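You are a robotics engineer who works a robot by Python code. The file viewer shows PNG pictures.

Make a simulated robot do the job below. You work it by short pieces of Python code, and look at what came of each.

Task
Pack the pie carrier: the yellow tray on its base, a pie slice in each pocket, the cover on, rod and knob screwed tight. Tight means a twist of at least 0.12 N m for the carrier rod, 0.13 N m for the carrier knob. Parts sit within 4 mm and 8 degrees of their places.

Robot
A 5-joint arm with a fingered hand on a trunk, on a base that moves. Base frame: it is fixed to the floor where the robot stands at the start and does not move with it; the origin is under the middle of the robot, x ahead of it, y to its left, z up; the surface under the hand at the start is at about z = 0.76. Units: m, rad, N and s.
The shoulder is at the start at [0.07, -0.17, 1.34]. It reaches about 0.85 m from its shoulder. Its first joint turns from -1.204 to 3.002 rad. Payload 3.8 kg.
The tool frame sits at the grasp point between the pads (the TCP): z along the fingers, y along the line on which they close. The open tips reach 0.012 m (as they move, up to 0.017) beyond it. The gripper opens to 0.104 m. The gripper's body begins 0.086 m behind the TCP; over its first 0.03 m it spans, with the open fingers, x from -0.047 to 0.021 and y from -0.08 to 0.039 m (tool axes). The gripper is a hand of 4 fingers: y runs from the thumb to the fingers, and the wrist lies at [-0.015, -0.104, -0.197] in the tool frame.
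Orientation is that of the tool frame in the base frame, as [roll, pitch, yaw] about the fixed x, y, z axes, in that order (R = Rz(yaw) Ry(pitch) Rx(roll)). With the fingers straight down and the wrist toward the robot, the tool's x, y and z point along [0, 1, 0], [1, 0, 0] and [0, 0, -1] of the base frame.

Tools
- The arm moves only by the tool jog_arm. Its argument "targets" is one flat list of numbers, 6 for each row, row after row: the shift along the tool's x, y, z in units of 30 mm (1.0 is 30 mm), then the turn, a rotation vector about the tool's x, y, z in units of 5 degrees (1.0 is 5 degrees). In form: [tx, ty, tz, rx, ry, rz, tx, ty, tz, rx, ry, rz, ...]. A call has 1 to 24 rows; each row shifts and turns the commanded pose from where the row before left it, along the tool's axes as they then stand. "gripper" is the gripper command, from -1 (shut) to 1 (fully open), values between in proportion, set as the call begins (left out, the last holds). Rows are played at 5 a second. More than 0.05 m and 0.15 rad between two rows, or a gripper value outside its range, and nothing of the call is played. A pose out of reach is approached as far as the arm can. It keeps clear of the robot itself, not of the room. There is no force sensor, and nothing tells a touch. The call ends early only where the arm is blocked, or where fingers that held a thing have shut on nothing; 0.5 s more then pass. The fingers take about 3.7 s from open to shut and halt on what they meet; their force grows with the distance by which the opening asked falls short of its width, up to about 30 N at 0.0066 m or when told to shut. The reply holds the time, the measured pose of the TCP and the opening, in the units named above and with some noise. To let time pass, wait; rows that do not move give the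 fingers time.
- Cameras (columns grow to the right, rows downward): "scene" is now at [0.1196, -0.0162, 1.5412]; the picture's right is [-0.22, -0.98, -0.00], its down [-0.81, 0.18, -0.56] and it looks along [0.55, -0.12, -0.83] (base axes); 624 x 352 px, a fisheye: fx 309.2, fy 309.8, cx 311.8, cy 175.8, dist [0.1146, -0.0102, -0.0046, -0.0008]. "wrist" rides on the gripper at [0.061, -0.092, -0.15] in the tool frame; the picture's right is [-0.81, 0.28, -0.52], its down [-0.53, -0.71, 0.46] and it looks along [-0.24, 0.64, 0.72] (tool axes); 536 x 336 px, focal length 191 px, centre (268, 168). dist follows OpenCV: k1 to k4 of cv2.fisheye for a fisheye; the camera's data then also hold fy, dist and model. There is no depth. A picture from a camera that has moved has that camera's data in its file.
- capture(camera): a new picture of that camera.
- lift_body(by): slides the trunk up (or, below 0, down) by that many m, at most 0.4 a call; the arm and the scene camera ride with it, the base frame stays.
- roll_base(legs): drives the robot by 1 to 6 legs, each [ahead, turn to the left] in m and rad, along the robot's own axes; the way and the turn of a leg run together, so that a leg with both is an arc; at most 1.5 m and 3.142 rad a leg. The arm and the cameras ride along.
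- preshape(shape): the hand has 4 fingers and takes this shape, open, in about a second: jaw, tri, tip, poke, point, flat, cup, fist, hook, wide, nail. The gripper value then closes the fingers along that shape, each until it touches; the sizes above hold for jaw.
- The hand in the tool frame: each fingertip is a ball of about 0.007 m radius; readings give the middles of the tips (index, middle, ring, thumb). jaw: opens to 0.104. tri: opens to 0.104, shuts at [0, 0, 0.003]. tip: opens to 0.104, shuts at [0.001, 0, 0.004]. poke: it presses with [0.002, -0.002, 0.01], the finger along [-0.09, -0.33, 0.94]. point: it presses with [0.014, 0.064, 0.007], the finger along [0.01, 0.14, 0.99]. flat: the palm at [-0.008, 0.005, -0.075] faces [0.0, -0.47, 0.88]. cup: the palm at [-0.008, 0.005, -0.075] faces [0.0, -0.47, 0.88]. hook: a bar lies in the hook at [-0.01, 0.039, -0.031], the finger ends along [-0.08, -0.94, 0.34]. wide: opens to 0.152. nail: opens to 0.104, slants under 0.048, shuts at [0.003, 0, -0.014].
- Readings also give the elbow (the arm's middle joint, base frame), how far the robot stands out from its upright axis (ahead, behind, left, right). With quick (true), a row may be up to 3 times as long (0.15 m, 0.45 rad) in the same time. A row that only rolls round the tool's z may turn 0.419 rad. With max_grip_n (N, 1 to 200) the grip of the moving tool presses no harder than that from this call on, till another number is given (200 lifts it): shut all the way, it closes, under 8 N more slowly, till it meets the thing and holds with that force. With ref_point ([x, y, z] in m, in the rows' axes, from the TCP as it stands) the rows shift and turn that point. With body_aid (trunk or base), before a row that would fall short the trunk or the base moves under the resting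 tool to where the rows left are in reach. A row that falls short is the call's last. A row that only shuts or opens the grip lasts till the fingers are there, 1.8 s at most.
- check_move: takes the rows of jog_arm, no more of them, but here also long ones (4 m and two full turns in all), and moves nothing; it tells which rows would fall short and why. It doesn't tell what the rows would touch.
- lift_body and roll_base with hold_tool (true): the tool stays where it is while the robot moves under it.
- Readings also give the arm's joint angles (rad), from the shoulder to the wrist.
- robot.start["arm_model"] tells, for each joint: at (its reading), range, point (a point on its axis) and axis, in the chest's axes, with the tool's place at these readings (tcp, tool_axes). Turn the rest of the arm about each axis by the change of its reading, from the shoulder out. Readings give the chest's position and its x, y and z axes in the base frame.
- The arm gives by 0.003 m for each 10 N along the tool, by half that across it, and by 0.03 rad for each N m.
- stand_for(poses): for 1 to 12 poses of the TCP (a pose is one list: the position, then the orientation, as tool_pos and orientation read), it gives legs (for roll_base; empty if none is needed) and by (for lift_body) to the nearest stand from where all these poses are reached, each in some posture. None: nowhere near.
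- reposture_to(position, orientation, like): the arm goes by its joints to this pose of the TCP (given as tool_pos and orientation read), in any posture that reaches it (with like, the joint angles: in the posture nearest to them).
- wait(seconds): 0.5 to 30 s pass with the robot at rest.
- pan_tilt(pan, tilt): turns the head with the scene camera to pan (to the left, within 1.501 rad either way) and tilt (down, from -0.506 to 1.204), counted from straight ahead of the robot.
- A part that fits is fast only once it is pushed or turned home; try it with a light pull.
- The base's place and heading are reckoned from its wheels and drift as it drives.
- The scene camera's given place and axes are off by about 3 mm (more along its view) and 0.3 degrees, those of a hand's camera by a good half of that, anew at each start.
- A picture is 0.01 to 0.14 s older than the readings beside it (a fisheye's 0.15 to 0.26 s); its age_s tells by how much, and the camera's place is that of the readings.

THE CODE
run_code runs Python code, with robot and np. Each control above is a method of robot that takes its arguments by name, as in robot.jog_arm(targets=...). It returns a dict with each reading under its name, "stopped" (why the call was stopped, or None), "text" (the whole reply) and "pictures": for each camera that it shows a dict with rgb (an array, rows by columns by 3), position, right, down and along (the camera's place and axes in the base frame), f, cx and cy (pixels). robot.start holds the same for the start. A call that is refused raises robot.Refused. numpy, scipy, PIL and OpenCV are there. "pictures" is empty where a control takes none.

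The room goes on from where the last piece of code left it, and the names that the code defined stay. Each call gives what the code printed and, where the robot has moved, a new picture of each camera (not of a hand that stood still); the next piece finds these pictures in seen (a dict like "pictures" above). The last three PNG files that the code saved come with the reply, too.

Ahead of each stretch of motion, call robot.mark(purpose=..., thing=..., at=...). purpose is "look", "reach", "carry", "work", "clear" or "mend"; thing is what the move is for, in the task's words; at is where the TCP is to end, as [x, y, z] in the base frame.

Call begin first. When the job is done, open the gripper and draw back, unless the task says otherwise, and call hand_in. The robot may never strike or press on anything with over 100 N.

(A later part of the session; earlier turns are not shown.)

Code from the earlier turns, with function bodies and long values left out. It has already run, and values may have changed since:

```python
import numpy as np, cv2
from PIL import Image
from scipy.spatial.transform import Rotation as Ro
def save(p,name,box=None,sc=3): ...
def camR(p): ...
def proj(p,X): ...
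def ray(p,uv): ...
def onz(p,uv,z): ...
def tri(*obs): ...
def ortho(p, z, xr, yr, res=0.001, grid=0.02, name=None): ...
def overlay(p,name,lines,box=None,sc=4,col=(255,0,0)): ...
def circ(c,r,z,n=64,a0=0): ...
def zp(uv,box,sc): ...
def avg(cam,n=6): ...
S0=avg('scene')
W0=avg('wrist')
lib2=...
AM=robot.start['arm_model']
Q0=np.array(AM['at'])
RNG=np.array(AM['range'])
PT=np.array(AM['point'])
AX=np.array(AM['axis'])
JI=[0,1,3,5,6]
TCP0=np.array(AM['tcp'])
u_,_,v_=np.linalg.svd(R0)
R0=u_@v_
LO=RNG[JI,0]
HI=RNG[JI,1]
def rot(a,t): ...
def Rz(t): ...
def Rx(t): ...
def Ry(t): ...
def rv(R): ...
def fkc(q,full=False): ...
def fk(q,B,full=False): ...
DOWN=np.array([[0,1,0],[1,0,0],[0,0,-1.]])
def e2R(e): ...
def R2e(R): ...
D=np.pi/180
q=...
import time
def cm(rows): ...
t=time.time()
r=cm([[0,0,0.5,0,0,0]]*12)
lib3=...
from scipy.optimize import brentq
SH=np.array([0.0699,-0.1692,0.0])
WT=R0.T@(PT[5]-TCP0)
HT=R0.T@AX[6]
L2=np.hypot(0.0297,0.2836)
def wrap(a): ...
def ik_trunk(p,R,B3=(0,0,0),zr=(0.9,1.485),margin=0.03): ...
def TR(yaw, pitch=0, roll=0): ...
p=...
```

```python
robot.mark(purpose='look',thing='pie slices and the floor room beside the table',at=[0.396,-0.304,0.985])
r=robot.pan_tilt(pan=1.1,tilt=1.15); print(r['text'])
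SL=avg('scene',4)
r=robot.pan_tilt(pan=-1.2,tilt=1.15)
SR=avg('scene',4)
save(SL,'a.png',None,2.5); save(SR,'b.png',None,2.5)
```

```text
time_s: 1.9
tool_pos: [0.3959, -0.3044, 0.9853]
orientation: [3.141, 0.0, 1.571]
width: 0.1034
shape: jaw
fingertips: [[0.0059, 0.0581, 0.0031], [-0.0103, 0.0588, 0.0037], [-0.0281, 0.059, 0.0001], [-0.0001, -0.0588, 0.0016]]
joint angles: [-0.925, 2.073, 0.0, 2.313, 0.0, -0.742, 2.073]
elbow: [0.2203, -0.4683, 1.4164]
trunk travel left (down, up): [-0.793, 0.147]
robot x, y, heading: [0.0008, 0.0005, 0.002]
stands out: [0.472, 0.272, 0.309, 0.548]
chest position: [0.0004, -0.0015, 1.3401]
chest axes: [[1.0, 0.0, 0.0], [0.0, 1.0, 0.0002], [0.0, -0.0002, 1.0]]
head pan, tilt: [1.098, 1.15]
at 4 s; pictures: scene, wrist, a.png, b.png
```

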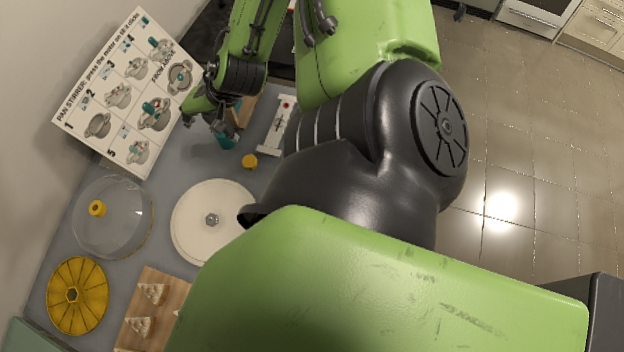

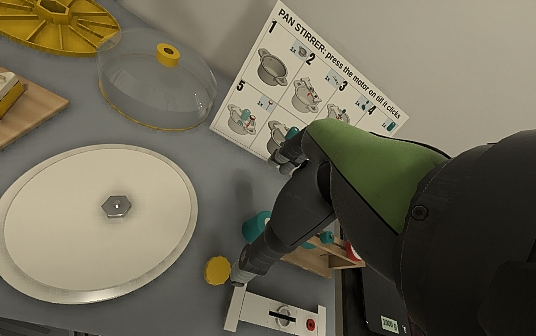

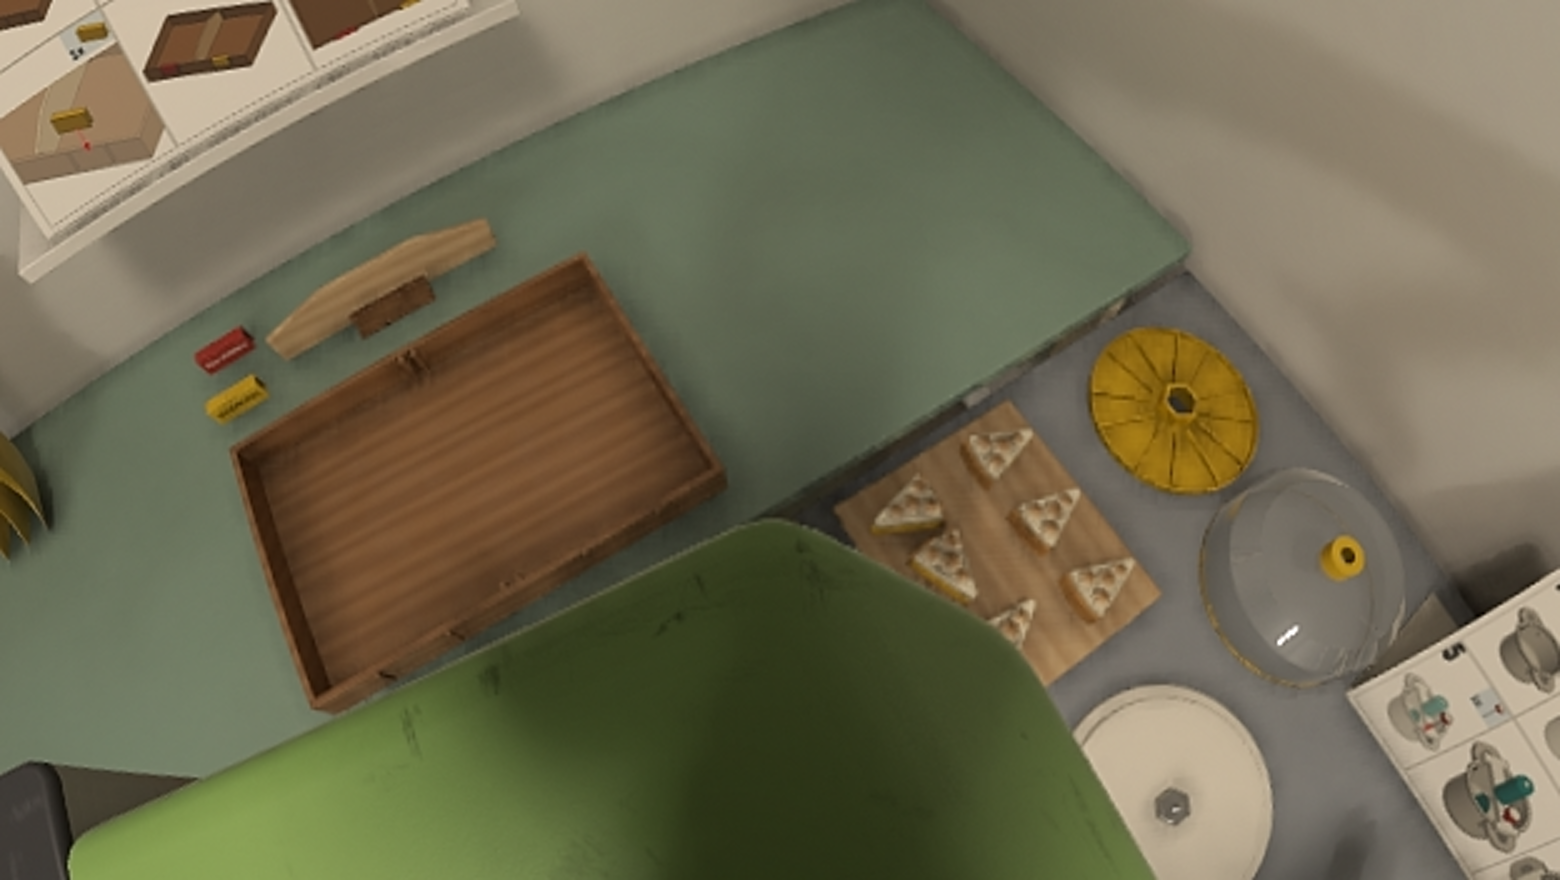

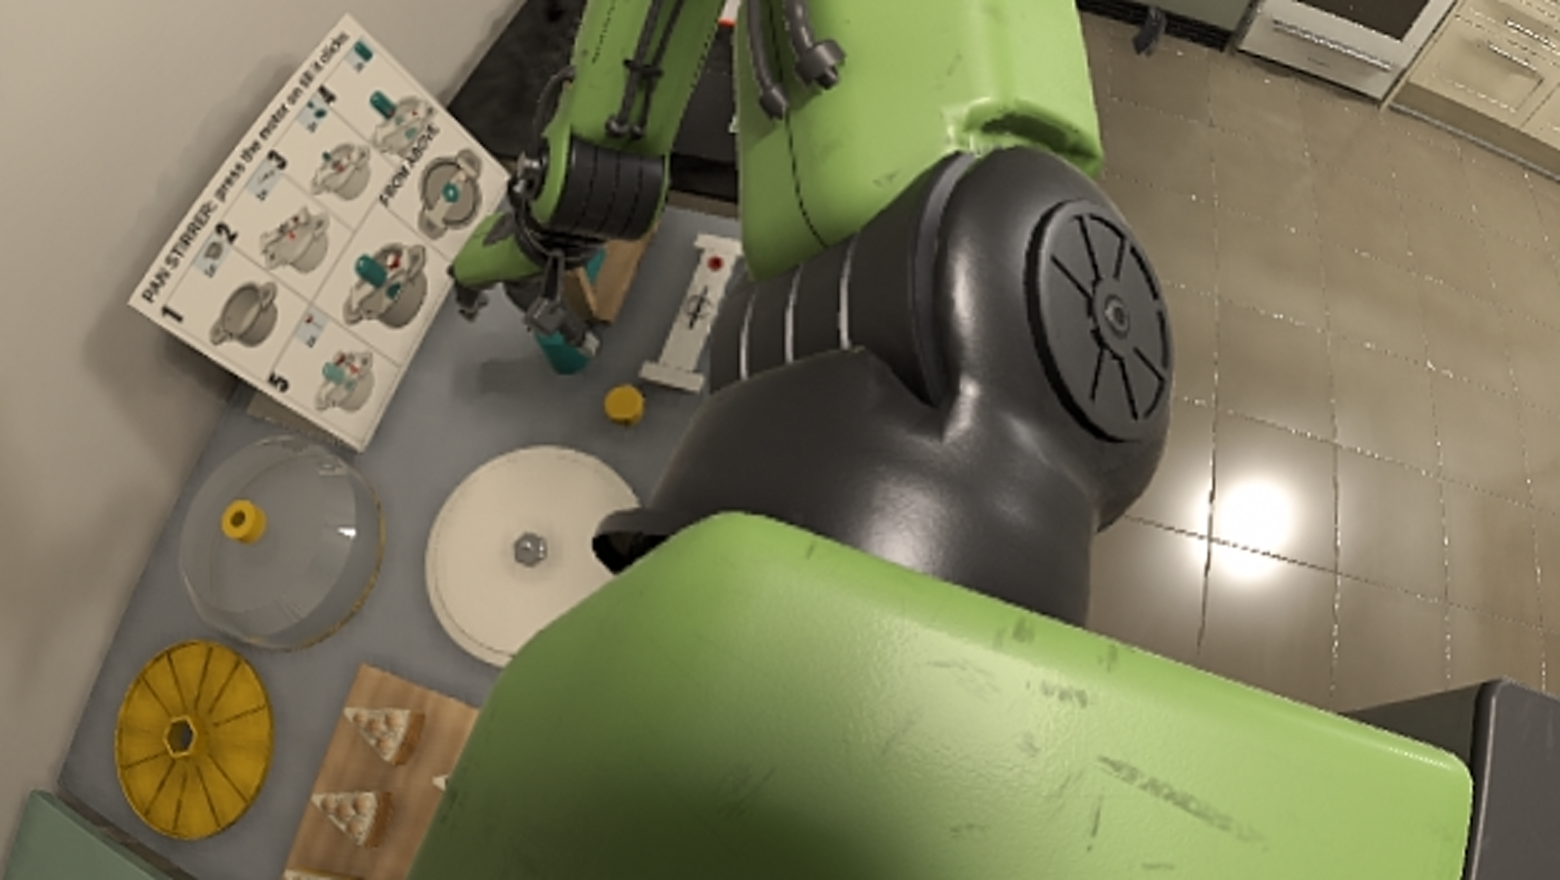

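```python
print(SL['position'],SR['position'],S0['position'])
f=lambda uv: zp(uv,(0,0),2.5)
a=lambda uv: zp(uv,(150,100),4)
w7=lambda uv: zp(uv,(0,0),7)
print('counter corner',tri((SL,f((1189,247))),(SR,f((38,790))),(S0,a((35,210)))))
print('board corner',tri((SL,f((1159,595))),(SR,f((362,665))),(S0,a((480,493))),(W0,w7((487,705)))))
print('cover hole',tri((SL,f((1347,556))),(SR,f((237,519))),(S0,zp((1127,292),(170,125),10)),(W0,w7((1181,357)))))
print('hex top',tri((SL,f((1171,806))),(SR,f((530,549))),(S0,a((777,590))),(W0,zp((558,425),(70,170),12))))
print('knob top',tri((SR,f((623,403))),(S0,a((1051,552))),(W0,zp((654,811),(0,0),3))))
print('slice tip',tri((SL,f((1132,561))),(SR,f((347,711))),(S0,a((413,517))),(W0,w7((88,510)))))
print('tray hub',tri((SL,f((1181,399))),(SR,f((180,737))),(S0,zp((368,603),(170,125),10)),(W0,w7((372,38)))))
for z in (0.80,0.85,0.9): print(z,onz(SL,np.array([f((1185,255)),f((960,398)),f((750,519)),f((195,777)),f((50,762))]),z))
ortho(SL,0.85,(-0.6,0.85),(-0.2,0.9),0.0012,0.1,'a.png')
ortho(S0,0.25,(-0.1,0.6),(-0.9,0.6),0.0012,0.1,'b.png')
print(robot.stand_for(poses=[[0.44,0.15,0.80,*R2e(DOWN)]])['text'])
print(robot.stand_for(poses=[[0.66,0.185,0.79,*R2e(DOWN)]])['text'])
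print(robot.stand_for(poses=[[0.31,0.23,0.80,*R2e(TR(90))]])['text'])
```

```text
[0.0772 0.0526 1.5296] [ 0.0716 -0.0559  1.5296] [ 0.1196 -0.0162  1.5412]
counter corner (array([0.8797, 0.3733, 0.729 ]), [array([-0.53,  0.51]), array([-0.47, -0.48]), array([-0.28, -0.13])])
board corner (array([0.5025, 0.017 , 0.7747]), [array([ 0.06, -0.31]), array([ 0.23, -0.85]), array([-0.56, -0.13]), array([-0.86,  0.66])])
cover hole (array([ 0.6543, -0.0533,  0.8713]), [array([-0.43,  0.03]), array([ 0.25, -0.19]), array([-0.19, -0.14]), array([ 0.28, -0.26])])
hex top (array([ 0.3827, -0.1593,  0.7949]), [array([-0.23,  0.15]), array([-0.33, -0.12]), array([-0.21, -0.22]), array([-0.19,  0.7 ])])
knob top (array([ 0.3596, -0.3376,  0.8062]), [array([-0.08, -0.19]), array([-0.59,  0.1 ]), array([0.39, 0.73])])
slice tip (array([0.4756, 0.0607, 0.8113]), [array([-0.17,  0.2 ]), array([-0.49, -0.66]), array([-0.44,  0.13]), array([-0.46,  0.6 ])])
tray hub (array([0.6589, 0.1832, 0.7887]), [array([-0.2 ,  0.55]), array([-0.32, -0.19]), array([-0.37, -0.64]), array([-0.69,  0.56])])
0.8 [[ 0.7973  0.3381  0.8   ]
 [ 0.42    0.2993  0.8   ]
 [ 0.1601  0.2807  0.8   ]
 [-0.4753  0.2806  0.8   ]
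 [-0.6758  0.3645  0.8   ]]
0.85 [[ 0.748   0.3185  0.85  ]
 [ 0.3965  0.2824  0.85  ]
 [ 0.1544  0.2651  0.85  ]
 [-0.4374  0.265   0.85  ]
 [-0.6242  0.3431  0.85  ]]
0.9 [[ 0.6986  0.2989  0.9   ]
 [ 0.373   0.2655  0.9   ]
 [ 0.1487  0.2494  0.9   ]
 [-0.3996  0.2493  0.9   ]
 [-0.5726  0.3217  0.9   ]]
legs: [[0.0, 0.464], [-0.1677, 0.0], [0.0, 0.583]]
by: -0.2
legs: [[0.0, -1.571], [0.075, 0.0], [0.0, 2.618]]
by: -0.2
legs: [[-0.075, 0.0], [0.0, 1.571]]
by: 0.0
at 4 s; pictures: scene, wrist, a.png, b.png
```

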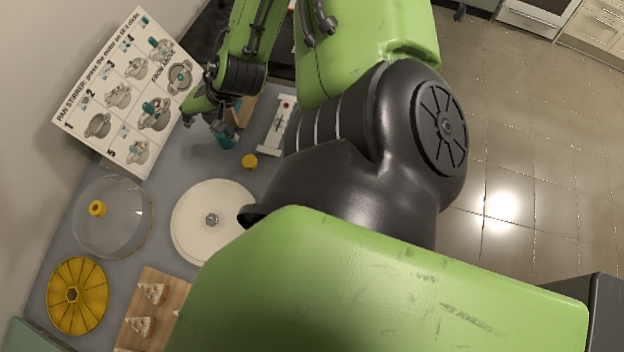

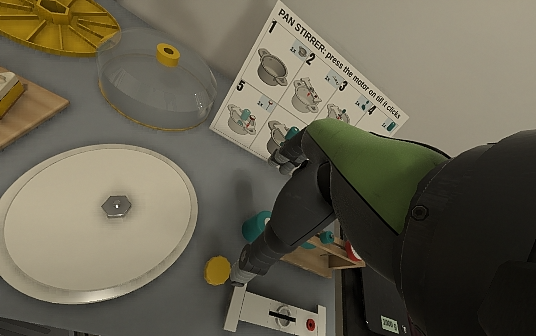

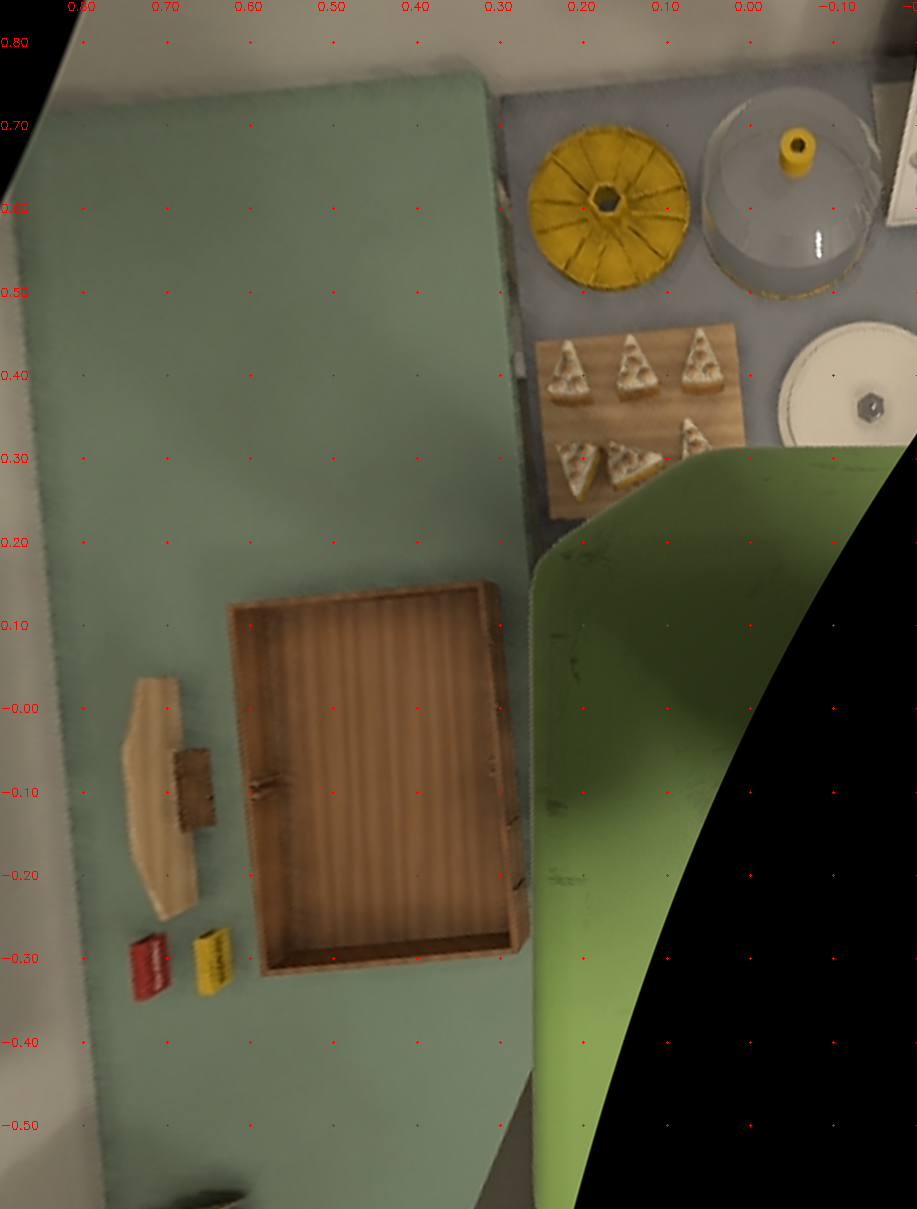

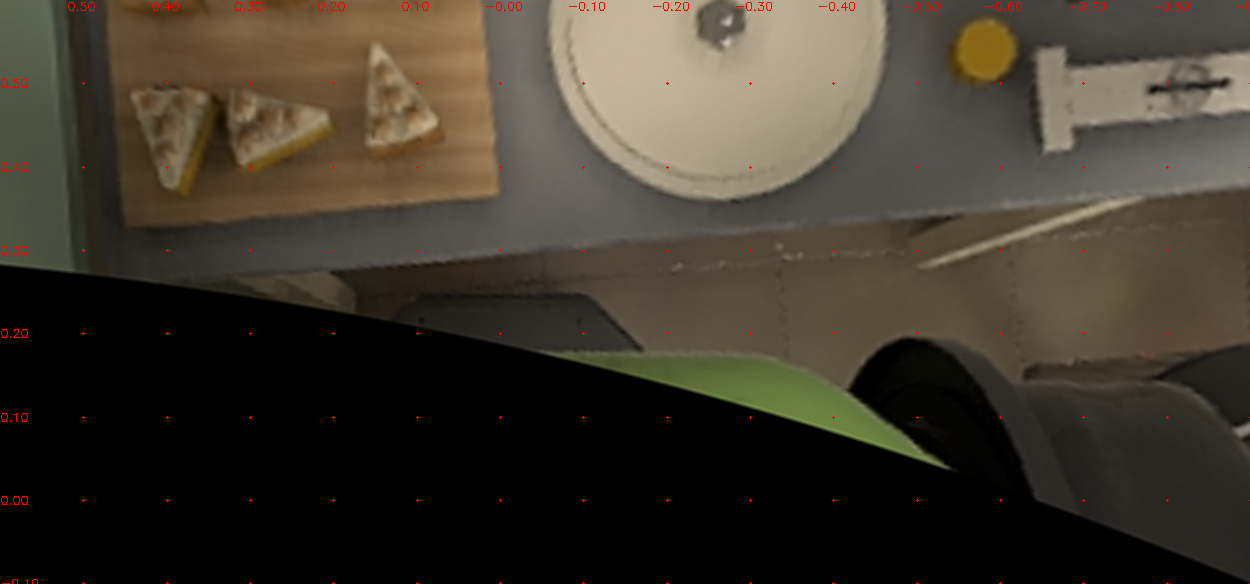

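```python
lib4=r'''
def ik_vec(P,R,zr=(0.98,1.485),margin=0.05,nz=36):
    # P (N,3), R (N,3,3) in robot frame; returns list idx, q, z (approx by linear interpolation)
    W=P+R@WT; h=R@HT; zs=np.linspace(zr[0],zr[1],nz); N=len(P)
    def geo(d,h,s1,s2):
        n=np.cross(d,h); n=s1*n/np.linalg.norm(n,axis=-1,keepdims=True)
        q1=np.arctan2(-n[...,0]*s2,n[...,2]*s2)
        a=np.stack([np.cos(q1),0*q1,np.sin(q1)],-1); u=np.cross(a,n); e=d-0.3395*u-0.0297*a
        return n,q1,a,u,e
    d=(W-SH)[:,None,:]-zs[None,:,None]*np.array([0,0,1.]); hh=np.broadcast_to(h[:,None,:],d.shape)
    I=[];Q=[];Z=[]
    for s1 in(1,-1):
        for s2 in(1,-1):
            n,q1,a,u,e=geo(d,hh,s1,s2); v=np.linalg.norm(e,axis=-1)-L2
            i,j=np.where(v[:,:-1]*v[:,1:]<0)
            z=zs[j]+(zs[1]-zs[0])*v[i,j]/(v[i,j]-v[i,j+1])
            hi=h[i]; n,q1,a,u,e=geo(W[i]-SH-z[:,None]*np.array([0,0,1.]),hi,s1,s2)
            dot=lambda x,y:(x*y).sum(-1)
            q2=s2*np.arccos(np.clip(-n[:,1],-1,1)); q4=np.arctan2(dot(e,a),dot(e,u))+np.arctan2(0.0297,0.2836)
            q6=wrap(np.arctan2(dot(hi,a),dot(hi,u))-q4); x=R[i][:,:,0]; q7=np.arctan2(dot(np.cross(-n,x),hi),dot(-n,x))
            q=np.stack([q1,q2,q4,q6,q7],1); ok=np.all((q>LO+margin)&(q<HI-margin),1)&(abs(np.linalg.norm(e,axis=-1)-L2)<0.003)
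            I.append(i[ok]);Q.append(q[ok]);Z.append(z[ok])
    return np.concatenate(I),np.concatenate(Q),np.concatenate(Z)
'''
open('lib4.py','w').write(lib4); exec(lib4)
import matplotlib; matplotlib.use('Agg'); import matplotlib.pyplot as plt
def rmap(name,tilts):
    xs=np.arange(-0.3,0.85,0.06); ys=np.arange(-0.9,0.25,0.06); yw=np.arange(-180,180,10)
    G=np.array([(x,y,w) for x in xs for y in ys for w in yw]); P=np.c_[G[:,:2],np.full(len(G),0.8)]
    fig,ax=plt.subplots(figsize=(14,13))
    for pt,rl in tilts:
        RR=np.array([TR(w,pt,rl) for w in yw]); R=np.tile(RR,(len(G)//len(yw),1,1))
        i,q,z=ik_vec(P,R)
        sc=ax.scatter(-(G[i,1]+0.024*np.sin(G[i,2]*D)),G[i,0]+0.024*np.cos(G[i,2]*D),c=z,s=10,vmin=0.98,vmax=1.49,cmap='jet')
    ax.plot(-G[::36,1],G[::36,0],'k+',ms=3); ax.plot([0.169],[0.07],'ko'); ax.set_aspect('equal'); plt.colorbar(sc); ax.set_xlabel('-y'); fig.tight_layout(); fig.savefig(name,dpi=95); plt.close(fig)
t=time.time(); rmap('a.png',[(0,0)]); rmap('b.png',[(p,r) for p in(-12,0,12) for r in(-25,-12,0,12,25)]); print(time.time()-t)
import os,datetime; print(os.cpu_count(),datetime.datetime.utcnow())
```

```text
Traceback (most recent call last):
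  File "code8", line 26, in <module>
    import matplotlib; matplotlib.use('Agg'); import matplotlib.pyplot as plt
    ^^^^^^^^^^^^^^^^^
ModuleNotFoundError: No module named 'matplotlib'
at 4 s; pictures: none, as the robot has not moved
```

```python
def rmap(name,tilts,z0=0.8):
    xs=np.arange(-0.3,0.85,0.06); ys=np.arange(-0.9,0.25,0.06); yw=np.arange(-180,180,10)
    G=np.array([(x,y,w) for x in xs for y in ys for w in yw]); P=np.c_[G[:,:2],np.full(len(G),z0)]
    im=np.full((1250,1250,3),255,np.uint8); px=lambda x,y:(int((0.3-y)*1000),int((0.9-x)*1000))
    cmap=cv2.applyColorMap(np.arange(256,dtype=np.uint8)[None],cv2.COLORMAP_JET)[0][:,::-1]
    for pt,rl in tilts:
        RR=np.array([TR(w,pt,rl) for w in yw]); R=np.tile(RR,(len(G)//len(yw),1,1))
        i,q,z=ik_vec(P,R)
        for k,zz in zip(i,z):
            cv2.circle(im,px(G[k,0]+0.024*np.cos(G[k,2]*D),G[k,1]+0.024*np.sin(G[k,2]*D)),3,cmap[int((zz-0.98)/0.51*255)].tolist(),-1)
    for g in G[::36]: cv2.circle(im,px(g[0],g[1]),1,(0,0,0),-1)
    for x in xs: cv2.putText(im,'%.2f'%x,(0,px(x,0)[1]),0,0.4,(0,0,0))
    for y in ys: cv2.putText(im,'%.2f'%y,(px(0,y)[0]-20,12),0,0.4,(0,0,0))
    cv2.circle(im,px(0.07,-0.169),8,(0,0,0),-1);cv2.circle(im,px(0,0),8,(0,0,0),1)
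    Image.fromarray(im).save(name)
t=time.time(); rmap('a.png',[(0,0)]); rmap('b.png',[(p,r) for p in(-12,12,0) for r in(-25,25,-12,12,0)]); print(time.time()-t)
import os; print(os.cpu_count())
```

```text
3.4814021587371826
2
at 4 s; pictures: a.png, b.png
```

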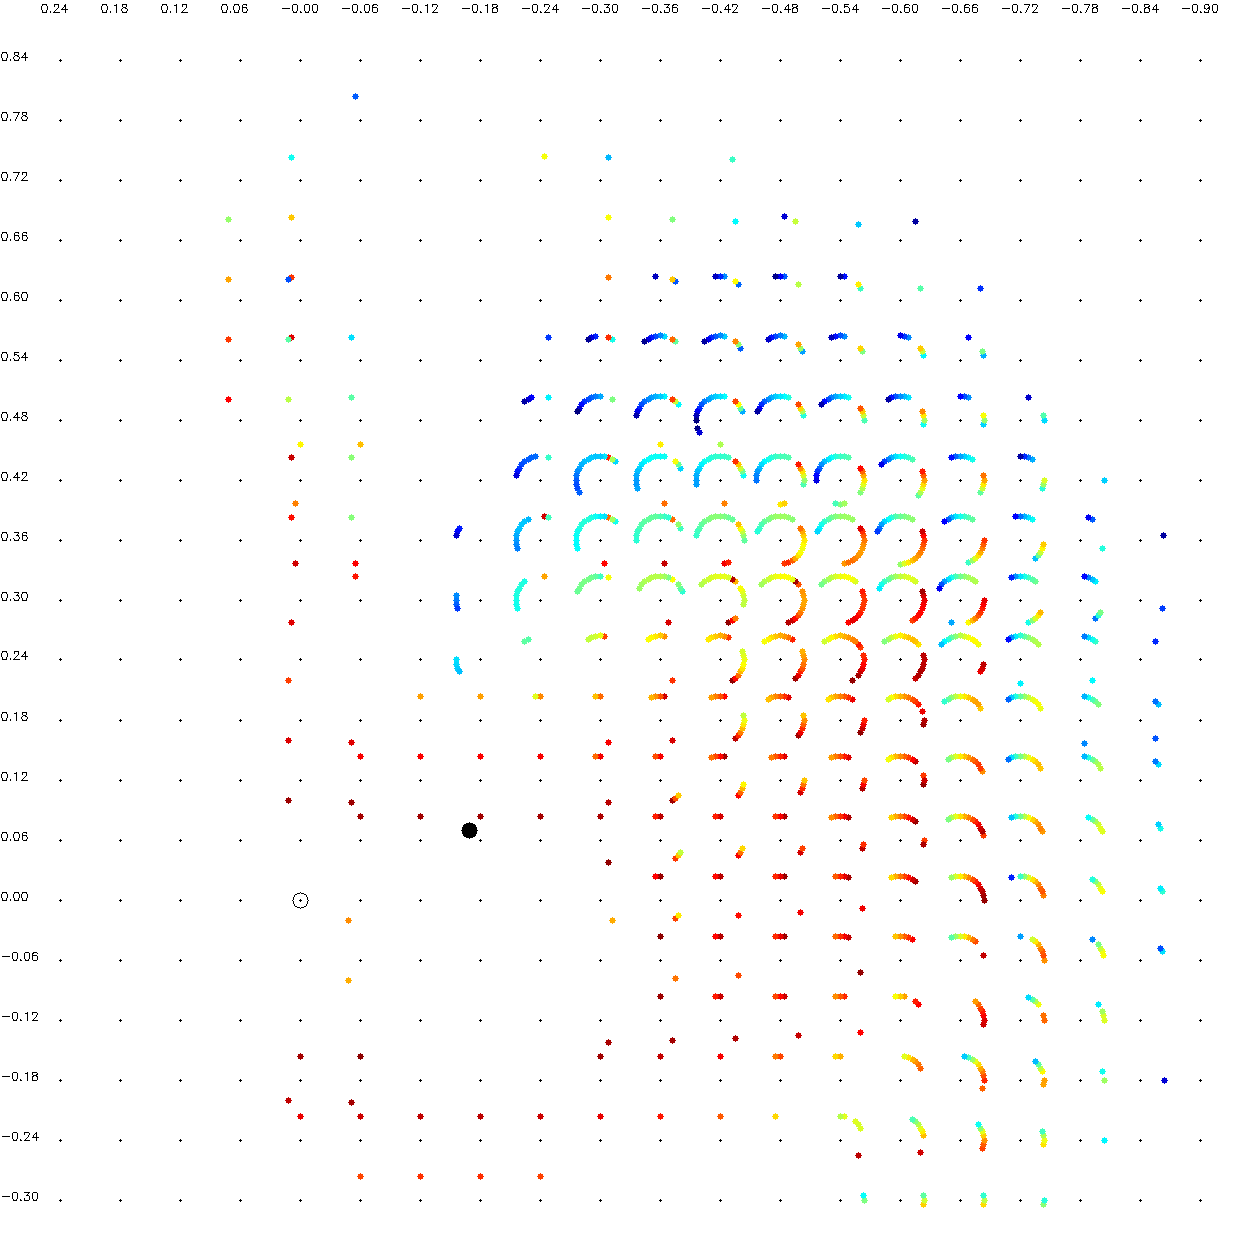

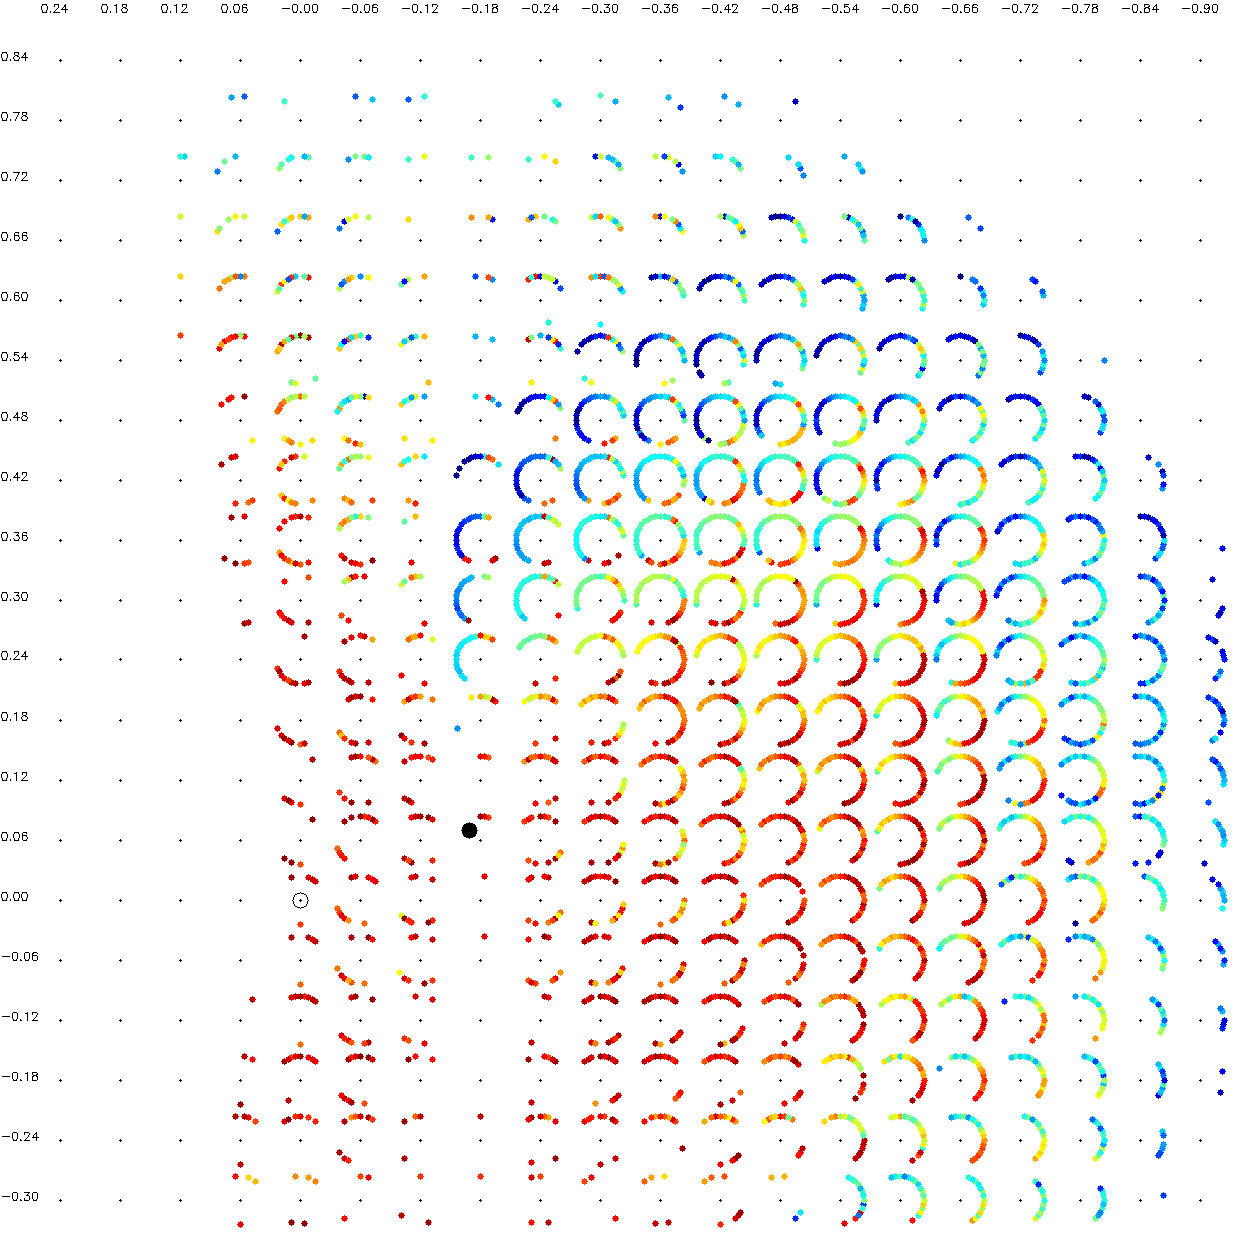

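```python
ortho(S0,0.808,(0.23,0.52),(0.0,0.29),0.00025,0.02,'a.png')
i1=ortho(W0,0.795,(0.343,0.423),(-0.2,-0.12),0.000125,0.01); i2=ortho(S0,0.795,(0.343,0.423),(-0.2,-0.12),0.000125,0.01)
Image.fromarray(np.hstack([i1,i2])).save('b.png')
ims=[ortho(p,0.7887,(0.62,0.70),(0.143,0.223),0.00015,0.01) for p in(W0,S0,SL,SR)]
Image.fromarray(np.vstack([np.hstack(ims[:2]),np.hstack(ims[2:])])).save('c.png')
```

```text
at 4 s; pictures: a.png, b.png, c.png
```

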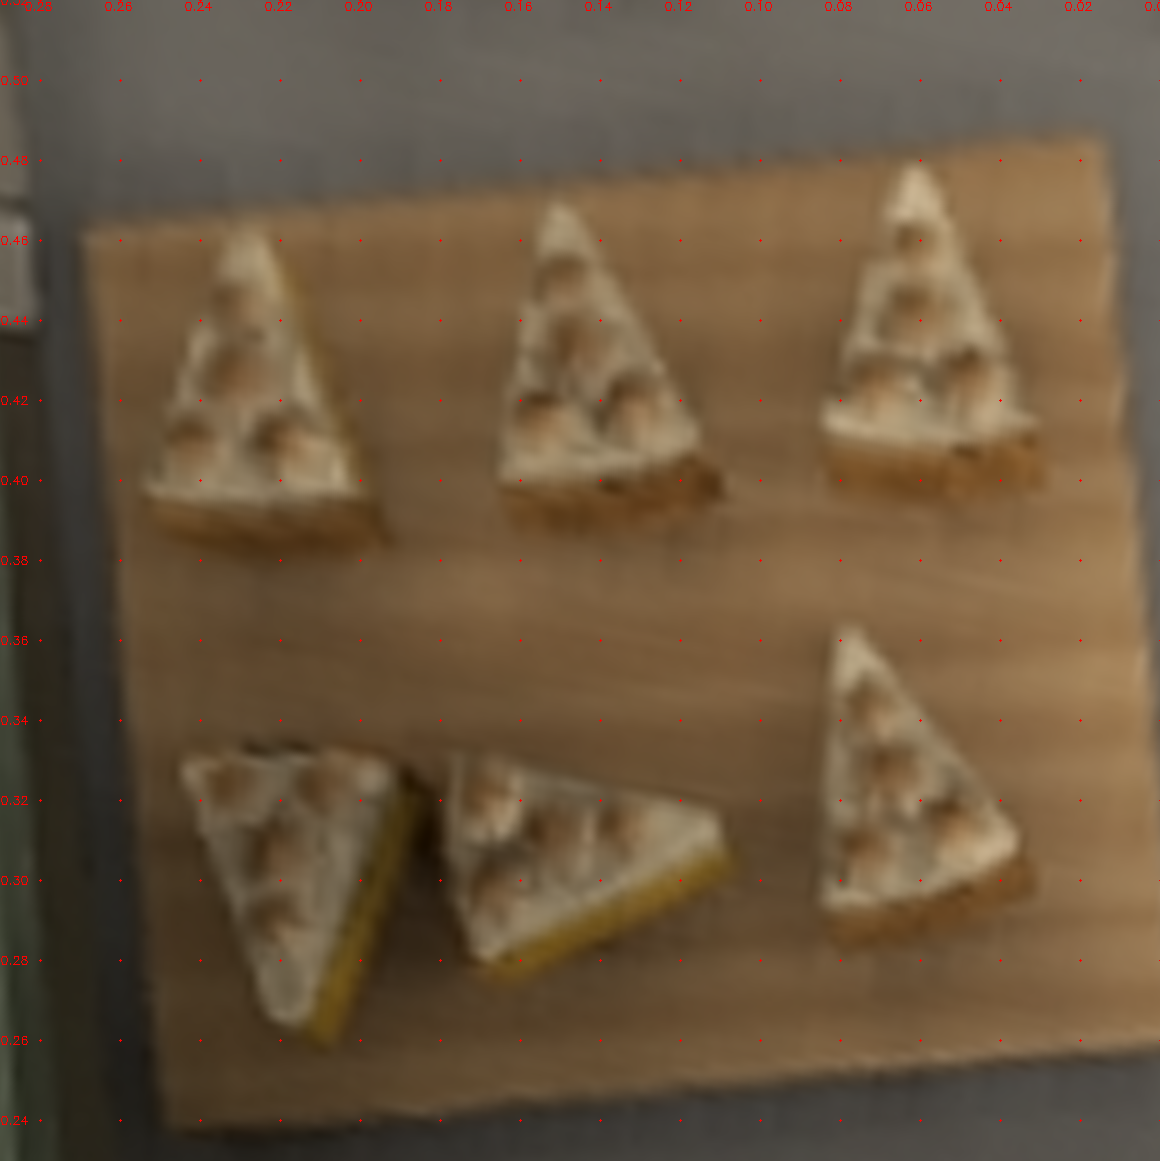

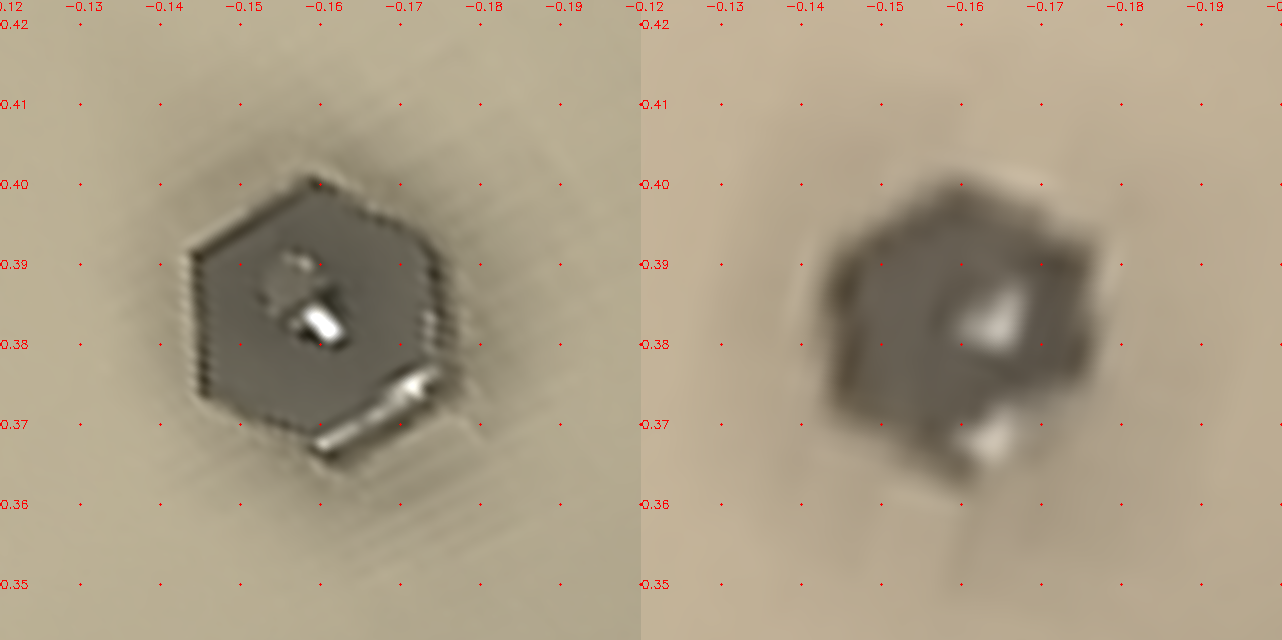

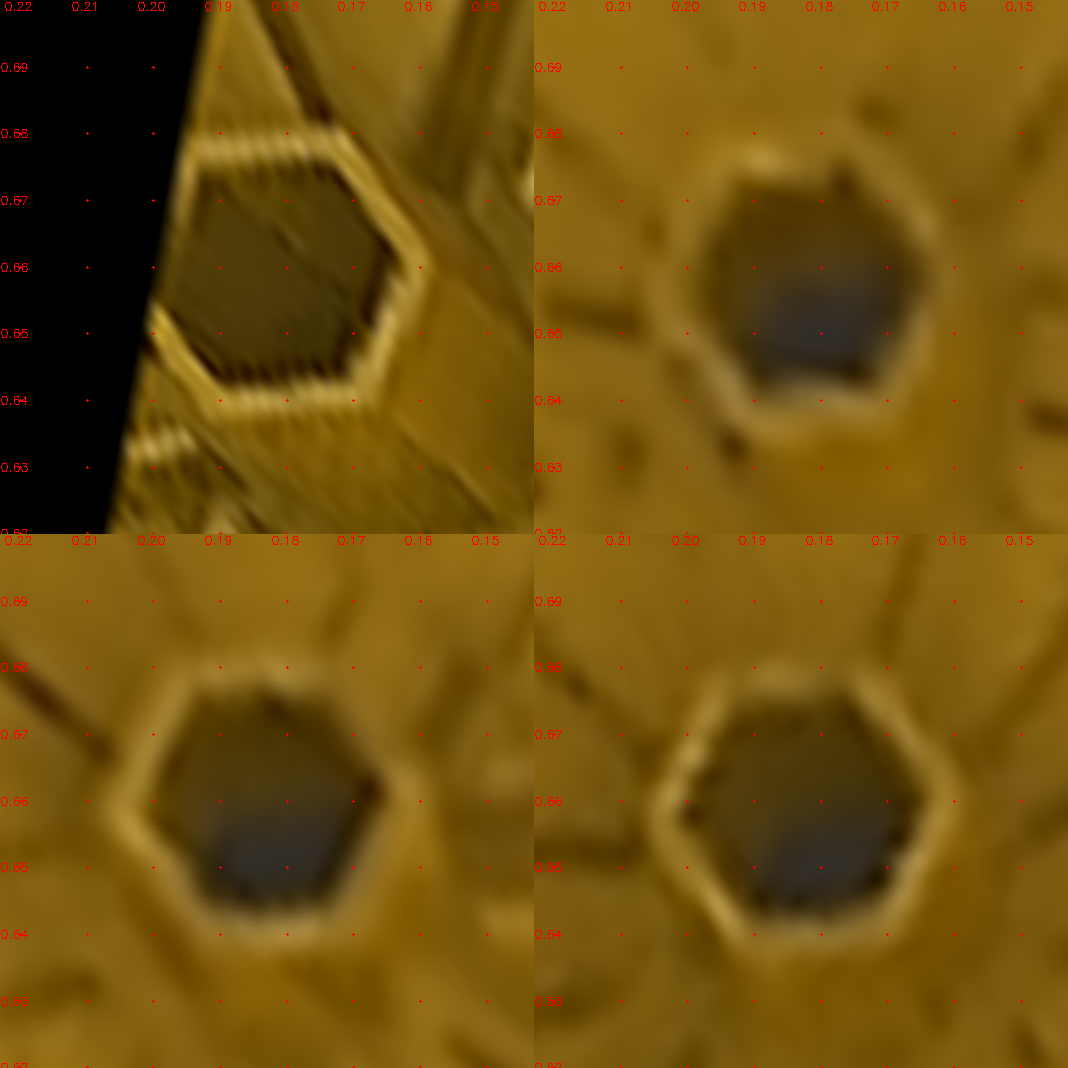

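```python
lib5=r'''
ST={'r':robot.start}
LOG=[]
def upd(r):
    if 'tool_pos' in r: ST['r']=r; LOG.append({k:v for k,v in r.items() if k!='pictures'})
    return r
def cur():
    r=ST['r']; c=r['chest position']; ax=np.array(r['chest axes'])
    return np.array(r['joint angles'])[JI],np.array([c[0],c[1],np.arctan2(ax[0][1],ax[0][0]),c[2]]),np.array(r['tool_pos']),e2R(r['orientation'])
def mkrows(poses,p0,R0_):
    rows=[];p=np.array(p0);R=R0_
    for p1,R1 in poses:
        rows.append(np.r_[R.T@(p1-p)/0.03,rv(R.T@R1)/(5*D)]); p,R=p1,R1
    return np.array(rows)
def cm(rows): return robot.check_move(targets=[float(v) for v in np.ravel(rows)])
def cmd_pose():
    K='fingertips at the last pose, as now bent (base frame)'
    g=lambda row: np.mean(cm([row])[K],0)
    a=g([0,0,0,0,0,0]); x=g([100,0,0,0,0,0])-a; y=g([0,100,0,0,0,0])-a
    M=np.c_[x/3,y/3,np.cross(x,y)/9]; u,_,v=np.linalg.svd(M); R=u@v
    return a-R@np.mean(ST['r']['fingertips'],0),R
def show(r=None):
    r=r or ST['r']
    print('t',r['time_s'],'stopped:',r['stopped'],'| pos',r['tool_pos'],'ypr',np.round(ypr(e2R(r['orientation'])),2),'w',r['width'],'q',np.array(r['joint angles'])[JI],'B',cur()[1])
def ypr(R):
    # inverse of TR
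    a=Ro.from_matrix(DOWN.T@R).as_euler('ZXY')/D; return np.array([-a[0],-a[1],a[2]])
'''
open('lib5.py','w').write(lib5); exec(lib5); upd(r)
print(ypr(TR(30,10,5)))
q,B,p,R=cur(); print(q,B,p,fk(q,B)); t=time.time(); pc,Rc=cmd_pose(); print(pc,Rc,time.time()-t)
for qe in ([0.59,-0.16,1.21,-1.17,-0.22],[-1.0,2.03,1.75,0.53,0.91],[-0.15,0.61,2.31,-1.88,1.23]):
    poses=[fk(q+(np.array(qe)-q)*s,B) for s in np.linspace(0,1,25)[1:]]
    rows=mkrows(poses,pc,Rc); print(cm(rows)['text'][:300])
# tolerance: offset along the vertical
for dz in (0.001,0.002,0.003,0.004,0.006,0.01): print(dz,cm([[0,0,dz/0.03,0,0,0]])['text'][:150])
for a in (0.25,0.5,1,2,3): print(a,cm([[0,0,0,a/5,0,0]])['text'][:150])
```

```text
[30. 10.  5.]
[-0.925  2.073  2.313 -0.742  2.073] [ 0.0004 -0.0015  0.      1.3401] [ 0.3959 -0.3045  0.9853] (array([ 0.3957, -0.3046,  0.9856]), array([[-0.0001,  1.    ,  0.    ],
       [ 1.    ,  0.0001, -0.0002],
       [-0.0002,  0.    , -1.    ]]))
Traceback (most recent call last):
  File "code11", line 31, in <module>
    q,B,p,R=cur(); print(q,B,p,fk(q,B)); t=time.time(); pc,Rc=cmd_pose(); print(pc,Rc,time.time()-t)
                                                              ~~~~~~~~^^
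Refused: 100.0 is not a number from -50 to 50
at 4 s; pictures: scene, wrist
```

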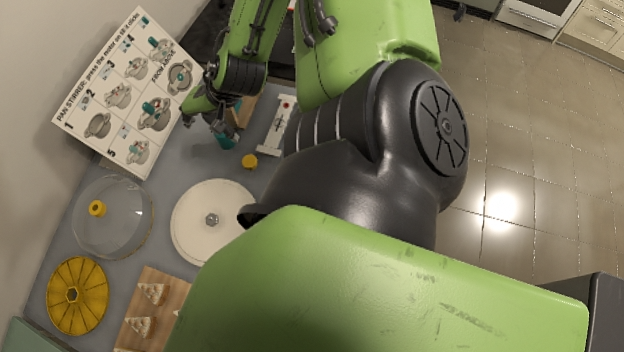

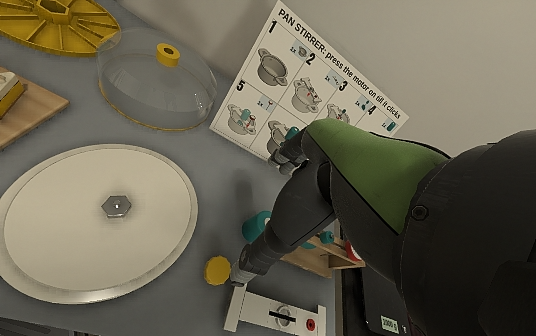

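```python
lib5=lib5.replace('[100,0','[50,0').replace('[0,100,','[0,50,').replace('x/3,y/3,np.cross(x,y)/9','x/1.5,y/1.5,np.cross(x,y)/2.25')
open('lib5.py','w').write(lib5); exec(lib5); upd(r)
q,B,p,R=cur(); t=time.time(); pc,Rc=cmd_pose(); print(pc,Rc,time.time()-t)
for qe in ([0.59,-0.16,1.21,-1.17,-0.22],[-1.0,2.03,1.75,0.53,0.91],[-0.15,0.61,2.31,-1.88,1.23]):
    poses=[fk(q+(np.array(qe)-q)*s,B) for s in np.linspace(0,1,25)[1:]]
    rows=mkrows(poses,pc,Rc); print(cm(rows)['text'][:300])
# tolerance: offset along the vertical
for dz in (0.001,0.002,0.003,0.004,0.006,0.01): print(dz,cm([[0,0,dz/0.03,0,0,0]])['text'][:110])
for a in (0.25,0.5,1,2,3): print(a,cm([[0,0,0,a/5,0,0]])['text'][:110])
```

```text
[ 0.396  -0.3041  0.9859] [[-0.0007  1.      0.    ]
 [ 1.      0.0007  0.    ]
 [ 0.      0.     -1.    ]] 1.3076732158660889
every row is in reach
fingertips at the last pose, as now bent (base frame): [[0.715, -0.033, 0.915], [0.72, -0.049, 0.914], [0.725, -0.065, 0.918], [0.603, -0.069, 0.916]]
every row is in reach
fingertips at the last pose, as now bent (base frame): [[0.383, -0.292, 0.953], [0.4, -0.296, 0.952], [0.416, -0.3, 0.956], [0.358, -0.407, 0.953]]
every row is in reach
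fingertips at the last pose, as now bent (base frame): [[0.404, -0.398, 0.963], [0.39, -0.407, 0.962], [0.375, -0.416, 0.966], [0.341, -0.299, 0.964]]
0.001 every row is in reach
fingertips at the last pose, as now bent (base frame): [[0.454, -0.298, 0.982], [0.455, 
0.002 every row is in reach
fingertips at the last pose, as now bent (base frame): [[0.454, -0.298, 0.981], [0.455, 
0.003 every row is in reach
fingertips at the last pose, as now bent (base frame): [[0.454, -0.298, 0.98], [0.455, -
0.004 every row is in reach
fingertips at the last pose, as now bent (base frame): [[0.454, -0.298, 0.979], [0.455, 
0.006 would fall short: row 1 (row 1: the arm can't take that pose from this posture; short by 0.005 m and 0.0 rad; 
0.01 would fall short: row 1 (row 1: the arm can't take that pose from this posture; short by 0.009 m and 0.0 rad; 
0.25 every row is in reach
fingertips at the last pose, as now bent (base frame): [[0.454, -0.298, 0.983], [0.455, 
0.5 every row is in reach
fingertips at the last pose, as now bent (base frame): [[0.454, -0.298, 0.982], [0.455, 
1 every row is in reach
fingertips at the last pose, as now bent (base frame): [[0.453, -0.298, 0.982], [0.454, 
2 every row is in reach
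fingertips at the last pose, as now bent (base frame): [[0.453, -0.298, 0.981], [0.454, 
3 every row is in reach
fingertips at the last pose, as now bent (base frame): [[0.453, -0.298, 0.98], [0.454, -
at 4 s; pictures: scene, wrist
```

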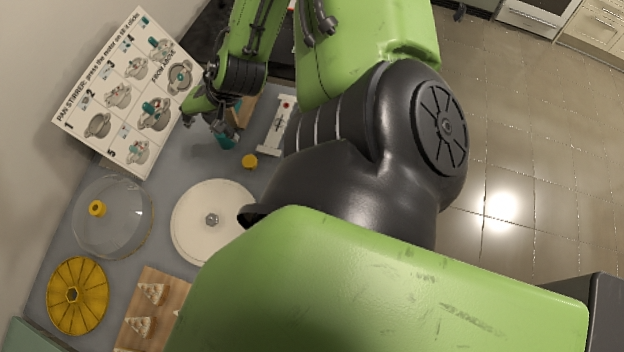

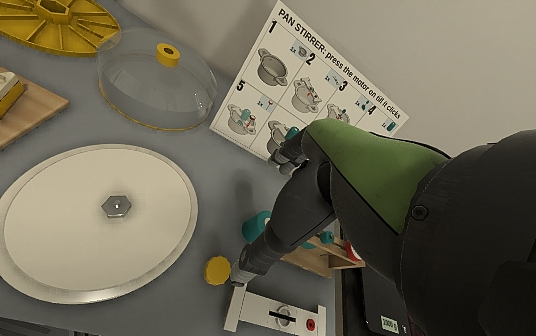

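```python
from scipy.optimize import linear_sum_assignment
tips=np.array([(0.479,0.061),(0.469,0.151),(0.463,0.229),(0.363,0.078),(0.312,0.110),(0.263,0.218)]); dirs=np.array([2.5,10,1.5,16,-83,180.])
uv_=lambda a: np.array([np.cos(a*D),np.sin(a*D)])
SLC=[np.r_[t-0.043*uv_(d),d] for t,d in zip(tips,dirs)]
C=np.array([0.384,-0.159]); PK=[np.r_[C-0.073*uv_(d),d] for d in 32.5+60*np.arange(-3,3)]
GR=np.array([(f,p_,r_) for f in(90,-90) for p_ in(-15,-10,-5,0,5,10,15) for r_ in(-24,-16,-8,0,8,16,24)]); gc=(GR[:,1]/10)**2+(GR[:,2]/16)**2
OB=SLC+PK
PW=np.array([[o[0],o[1],0.795] for o in OB for g in GR]); RW=np.array([TR(o[2]+g[0],g[1],g[2]) for o in OB for g in GR])
def evalstand(b,verbose=False):
    Rb=Rz(b[2]*D); i,q,z=ik_vec((PW-[b[0],b[1],0])@Rb,Rb.T@RW,zr=(0.98,1.42),margin=0.06,nz=16)
    ok=np.zeros(len(PW),bool); ok[i]=True; ok=ok.reshape(12,-1)
    M=np.where(ok[:6,None]&ok[None,6:],gc,20); Mm=M.min(-1); a,c=linear_sum_assignment(Mm)
    if verbose:
        print(np.round(Mm,1))
        for s_,k in zip(a,c):
            g=M[s_,k].argmin(); print(s_+1,PK[k][2],GR[g],Mm[s_,k].round(2),[(q[j].round(2),z[j].round(3)) for j in np.where(i==s_*len(GR)+g)[0]],[(q[j].round(2),z[j].round(3)) for j in np.where(i==(6+k)*len(GR)+g)[0]])
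    return Mm[a,c].sum()
t=time.time(); res=[]
for x in(-0.25,-0.2,-0.15,-0.1,-0.05,0):
    for y in(-0.03,-0.08,-0.13,-0.18,-0.25):
        for h in range(30,101,10): res.append((evalstand((x,y,h)),x,y,h))
res.sort(); print(time.time()-t); print(np.array(res[:20])); evalstand(res[0][1:],True)
```

```text
1.462071418762207
[[ 1.25 -0.2  -0.13 70.  ]
 [ 1.25 -0.2  -0.08 60.  ]
 [ 1.25 -0.15 -0.25 80.  ]
 [ 1.5  -0.25 -0.18 70.  ]
 [ 1.5  -0.25 -0.03 60.  ]
 [ 1.5  -0.2  -0.08 70.  ]
 [ 1.5  -0.2  -0.03 60.  ]
 [ 1.75 -0.25 -0.25 80.  ]
 [ 1.75 -0.25 -0.03 70.  ]
 [ 1.75 -0.2  -0.25 80.  ]
 [ 1.75 -0.2  -0.25 90.  ]
 [ 1.75 -0.15 -0.08 60.  ]
 [ 1.75 -0.1  -0.25 80.  ]
 [ 2.   -0.25 -0.25 90.  ]
 [ 2.   -0.25 -0.08 70.  ]
 [ 2.   -0.2  -0.18 70.  ]
 [ 2.   -0.15 -0.18 70.  ]
 [ 2.   -0.15 -0.03 60.  ]
 [ 2.   -0.1  -0.18 70.  ]
 [ 2.   -0.05 -0.25 80.  ]]
[[ 0.2  0.2  0.   2.   0.2  0. ]
 [ 0.5  0.2  0.   2.   1.2  1. ]
 [ 1.   0.2  0.   2.  20.  20. ]
 [ 0.2  0.2  0.   2.   0.2  0.2]
 [ 0.2  1.2  0.  20.   2.2  0.2]
 [ 0.2 20.   1.2  0.5  0.2  0. ]]
1 152.5 [-90   0   0] 0.0 [(array([ 0.57,  0.56,  0.64, -1.76,  2.31]), np.float64(1.314))] [(array([-0.89,  1.12,  1.02,  0.47,  1.23]), np.float64(1.331))]
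2 -27.5 [90  0  0] 0.0 [(array([-0.86,  1.96,  1.38,  0.52,  1.55]), np.float64(1.118))] [(array([-0.87,  0.9 ,  1.44,  0.03,  1.  ]), np.float64(1.389))]
3 -87.5 [90  0 -8] 0.25 [(array([-0.84,  2.19,  1.5 ,  0.22,  1.81]), np.float64(1.07))] [(array([-0.51,  0.76,  1.54, -1.02,  1.52]), np.float64(1.384))]
4 92.5 [-90  -5   0] 0.25 [(array([ 0.2 ,  0.4 ,  1.1 , -1.73,  2.35]), np.float64(1.395))] [(array([-0.93,  0.96,  1.39, -0.46,  1.97]), np.float64(1.388))]
5 -147.5 [-90   0  -8] 0.25 [(array([-1.03,  2.33,  1.37,  1.14,  0.42]), np.float64(1.102))] [(array([-1.08,  1.5 ,  1.03,  0.96,  0.64]), np.float64(1.238))]
6 32.5 [-90   5   8] 0.5 [(array([-0.7 ,  2.06,  1.8 ,  0.16,  1.91]), np.float64(1.072))] [(array([-0.62,  0.65,  1.57, -1.4 ,  2.53]), np.float64(1.399))]
at 4 s; pictures: none, as the robot has not moved
```

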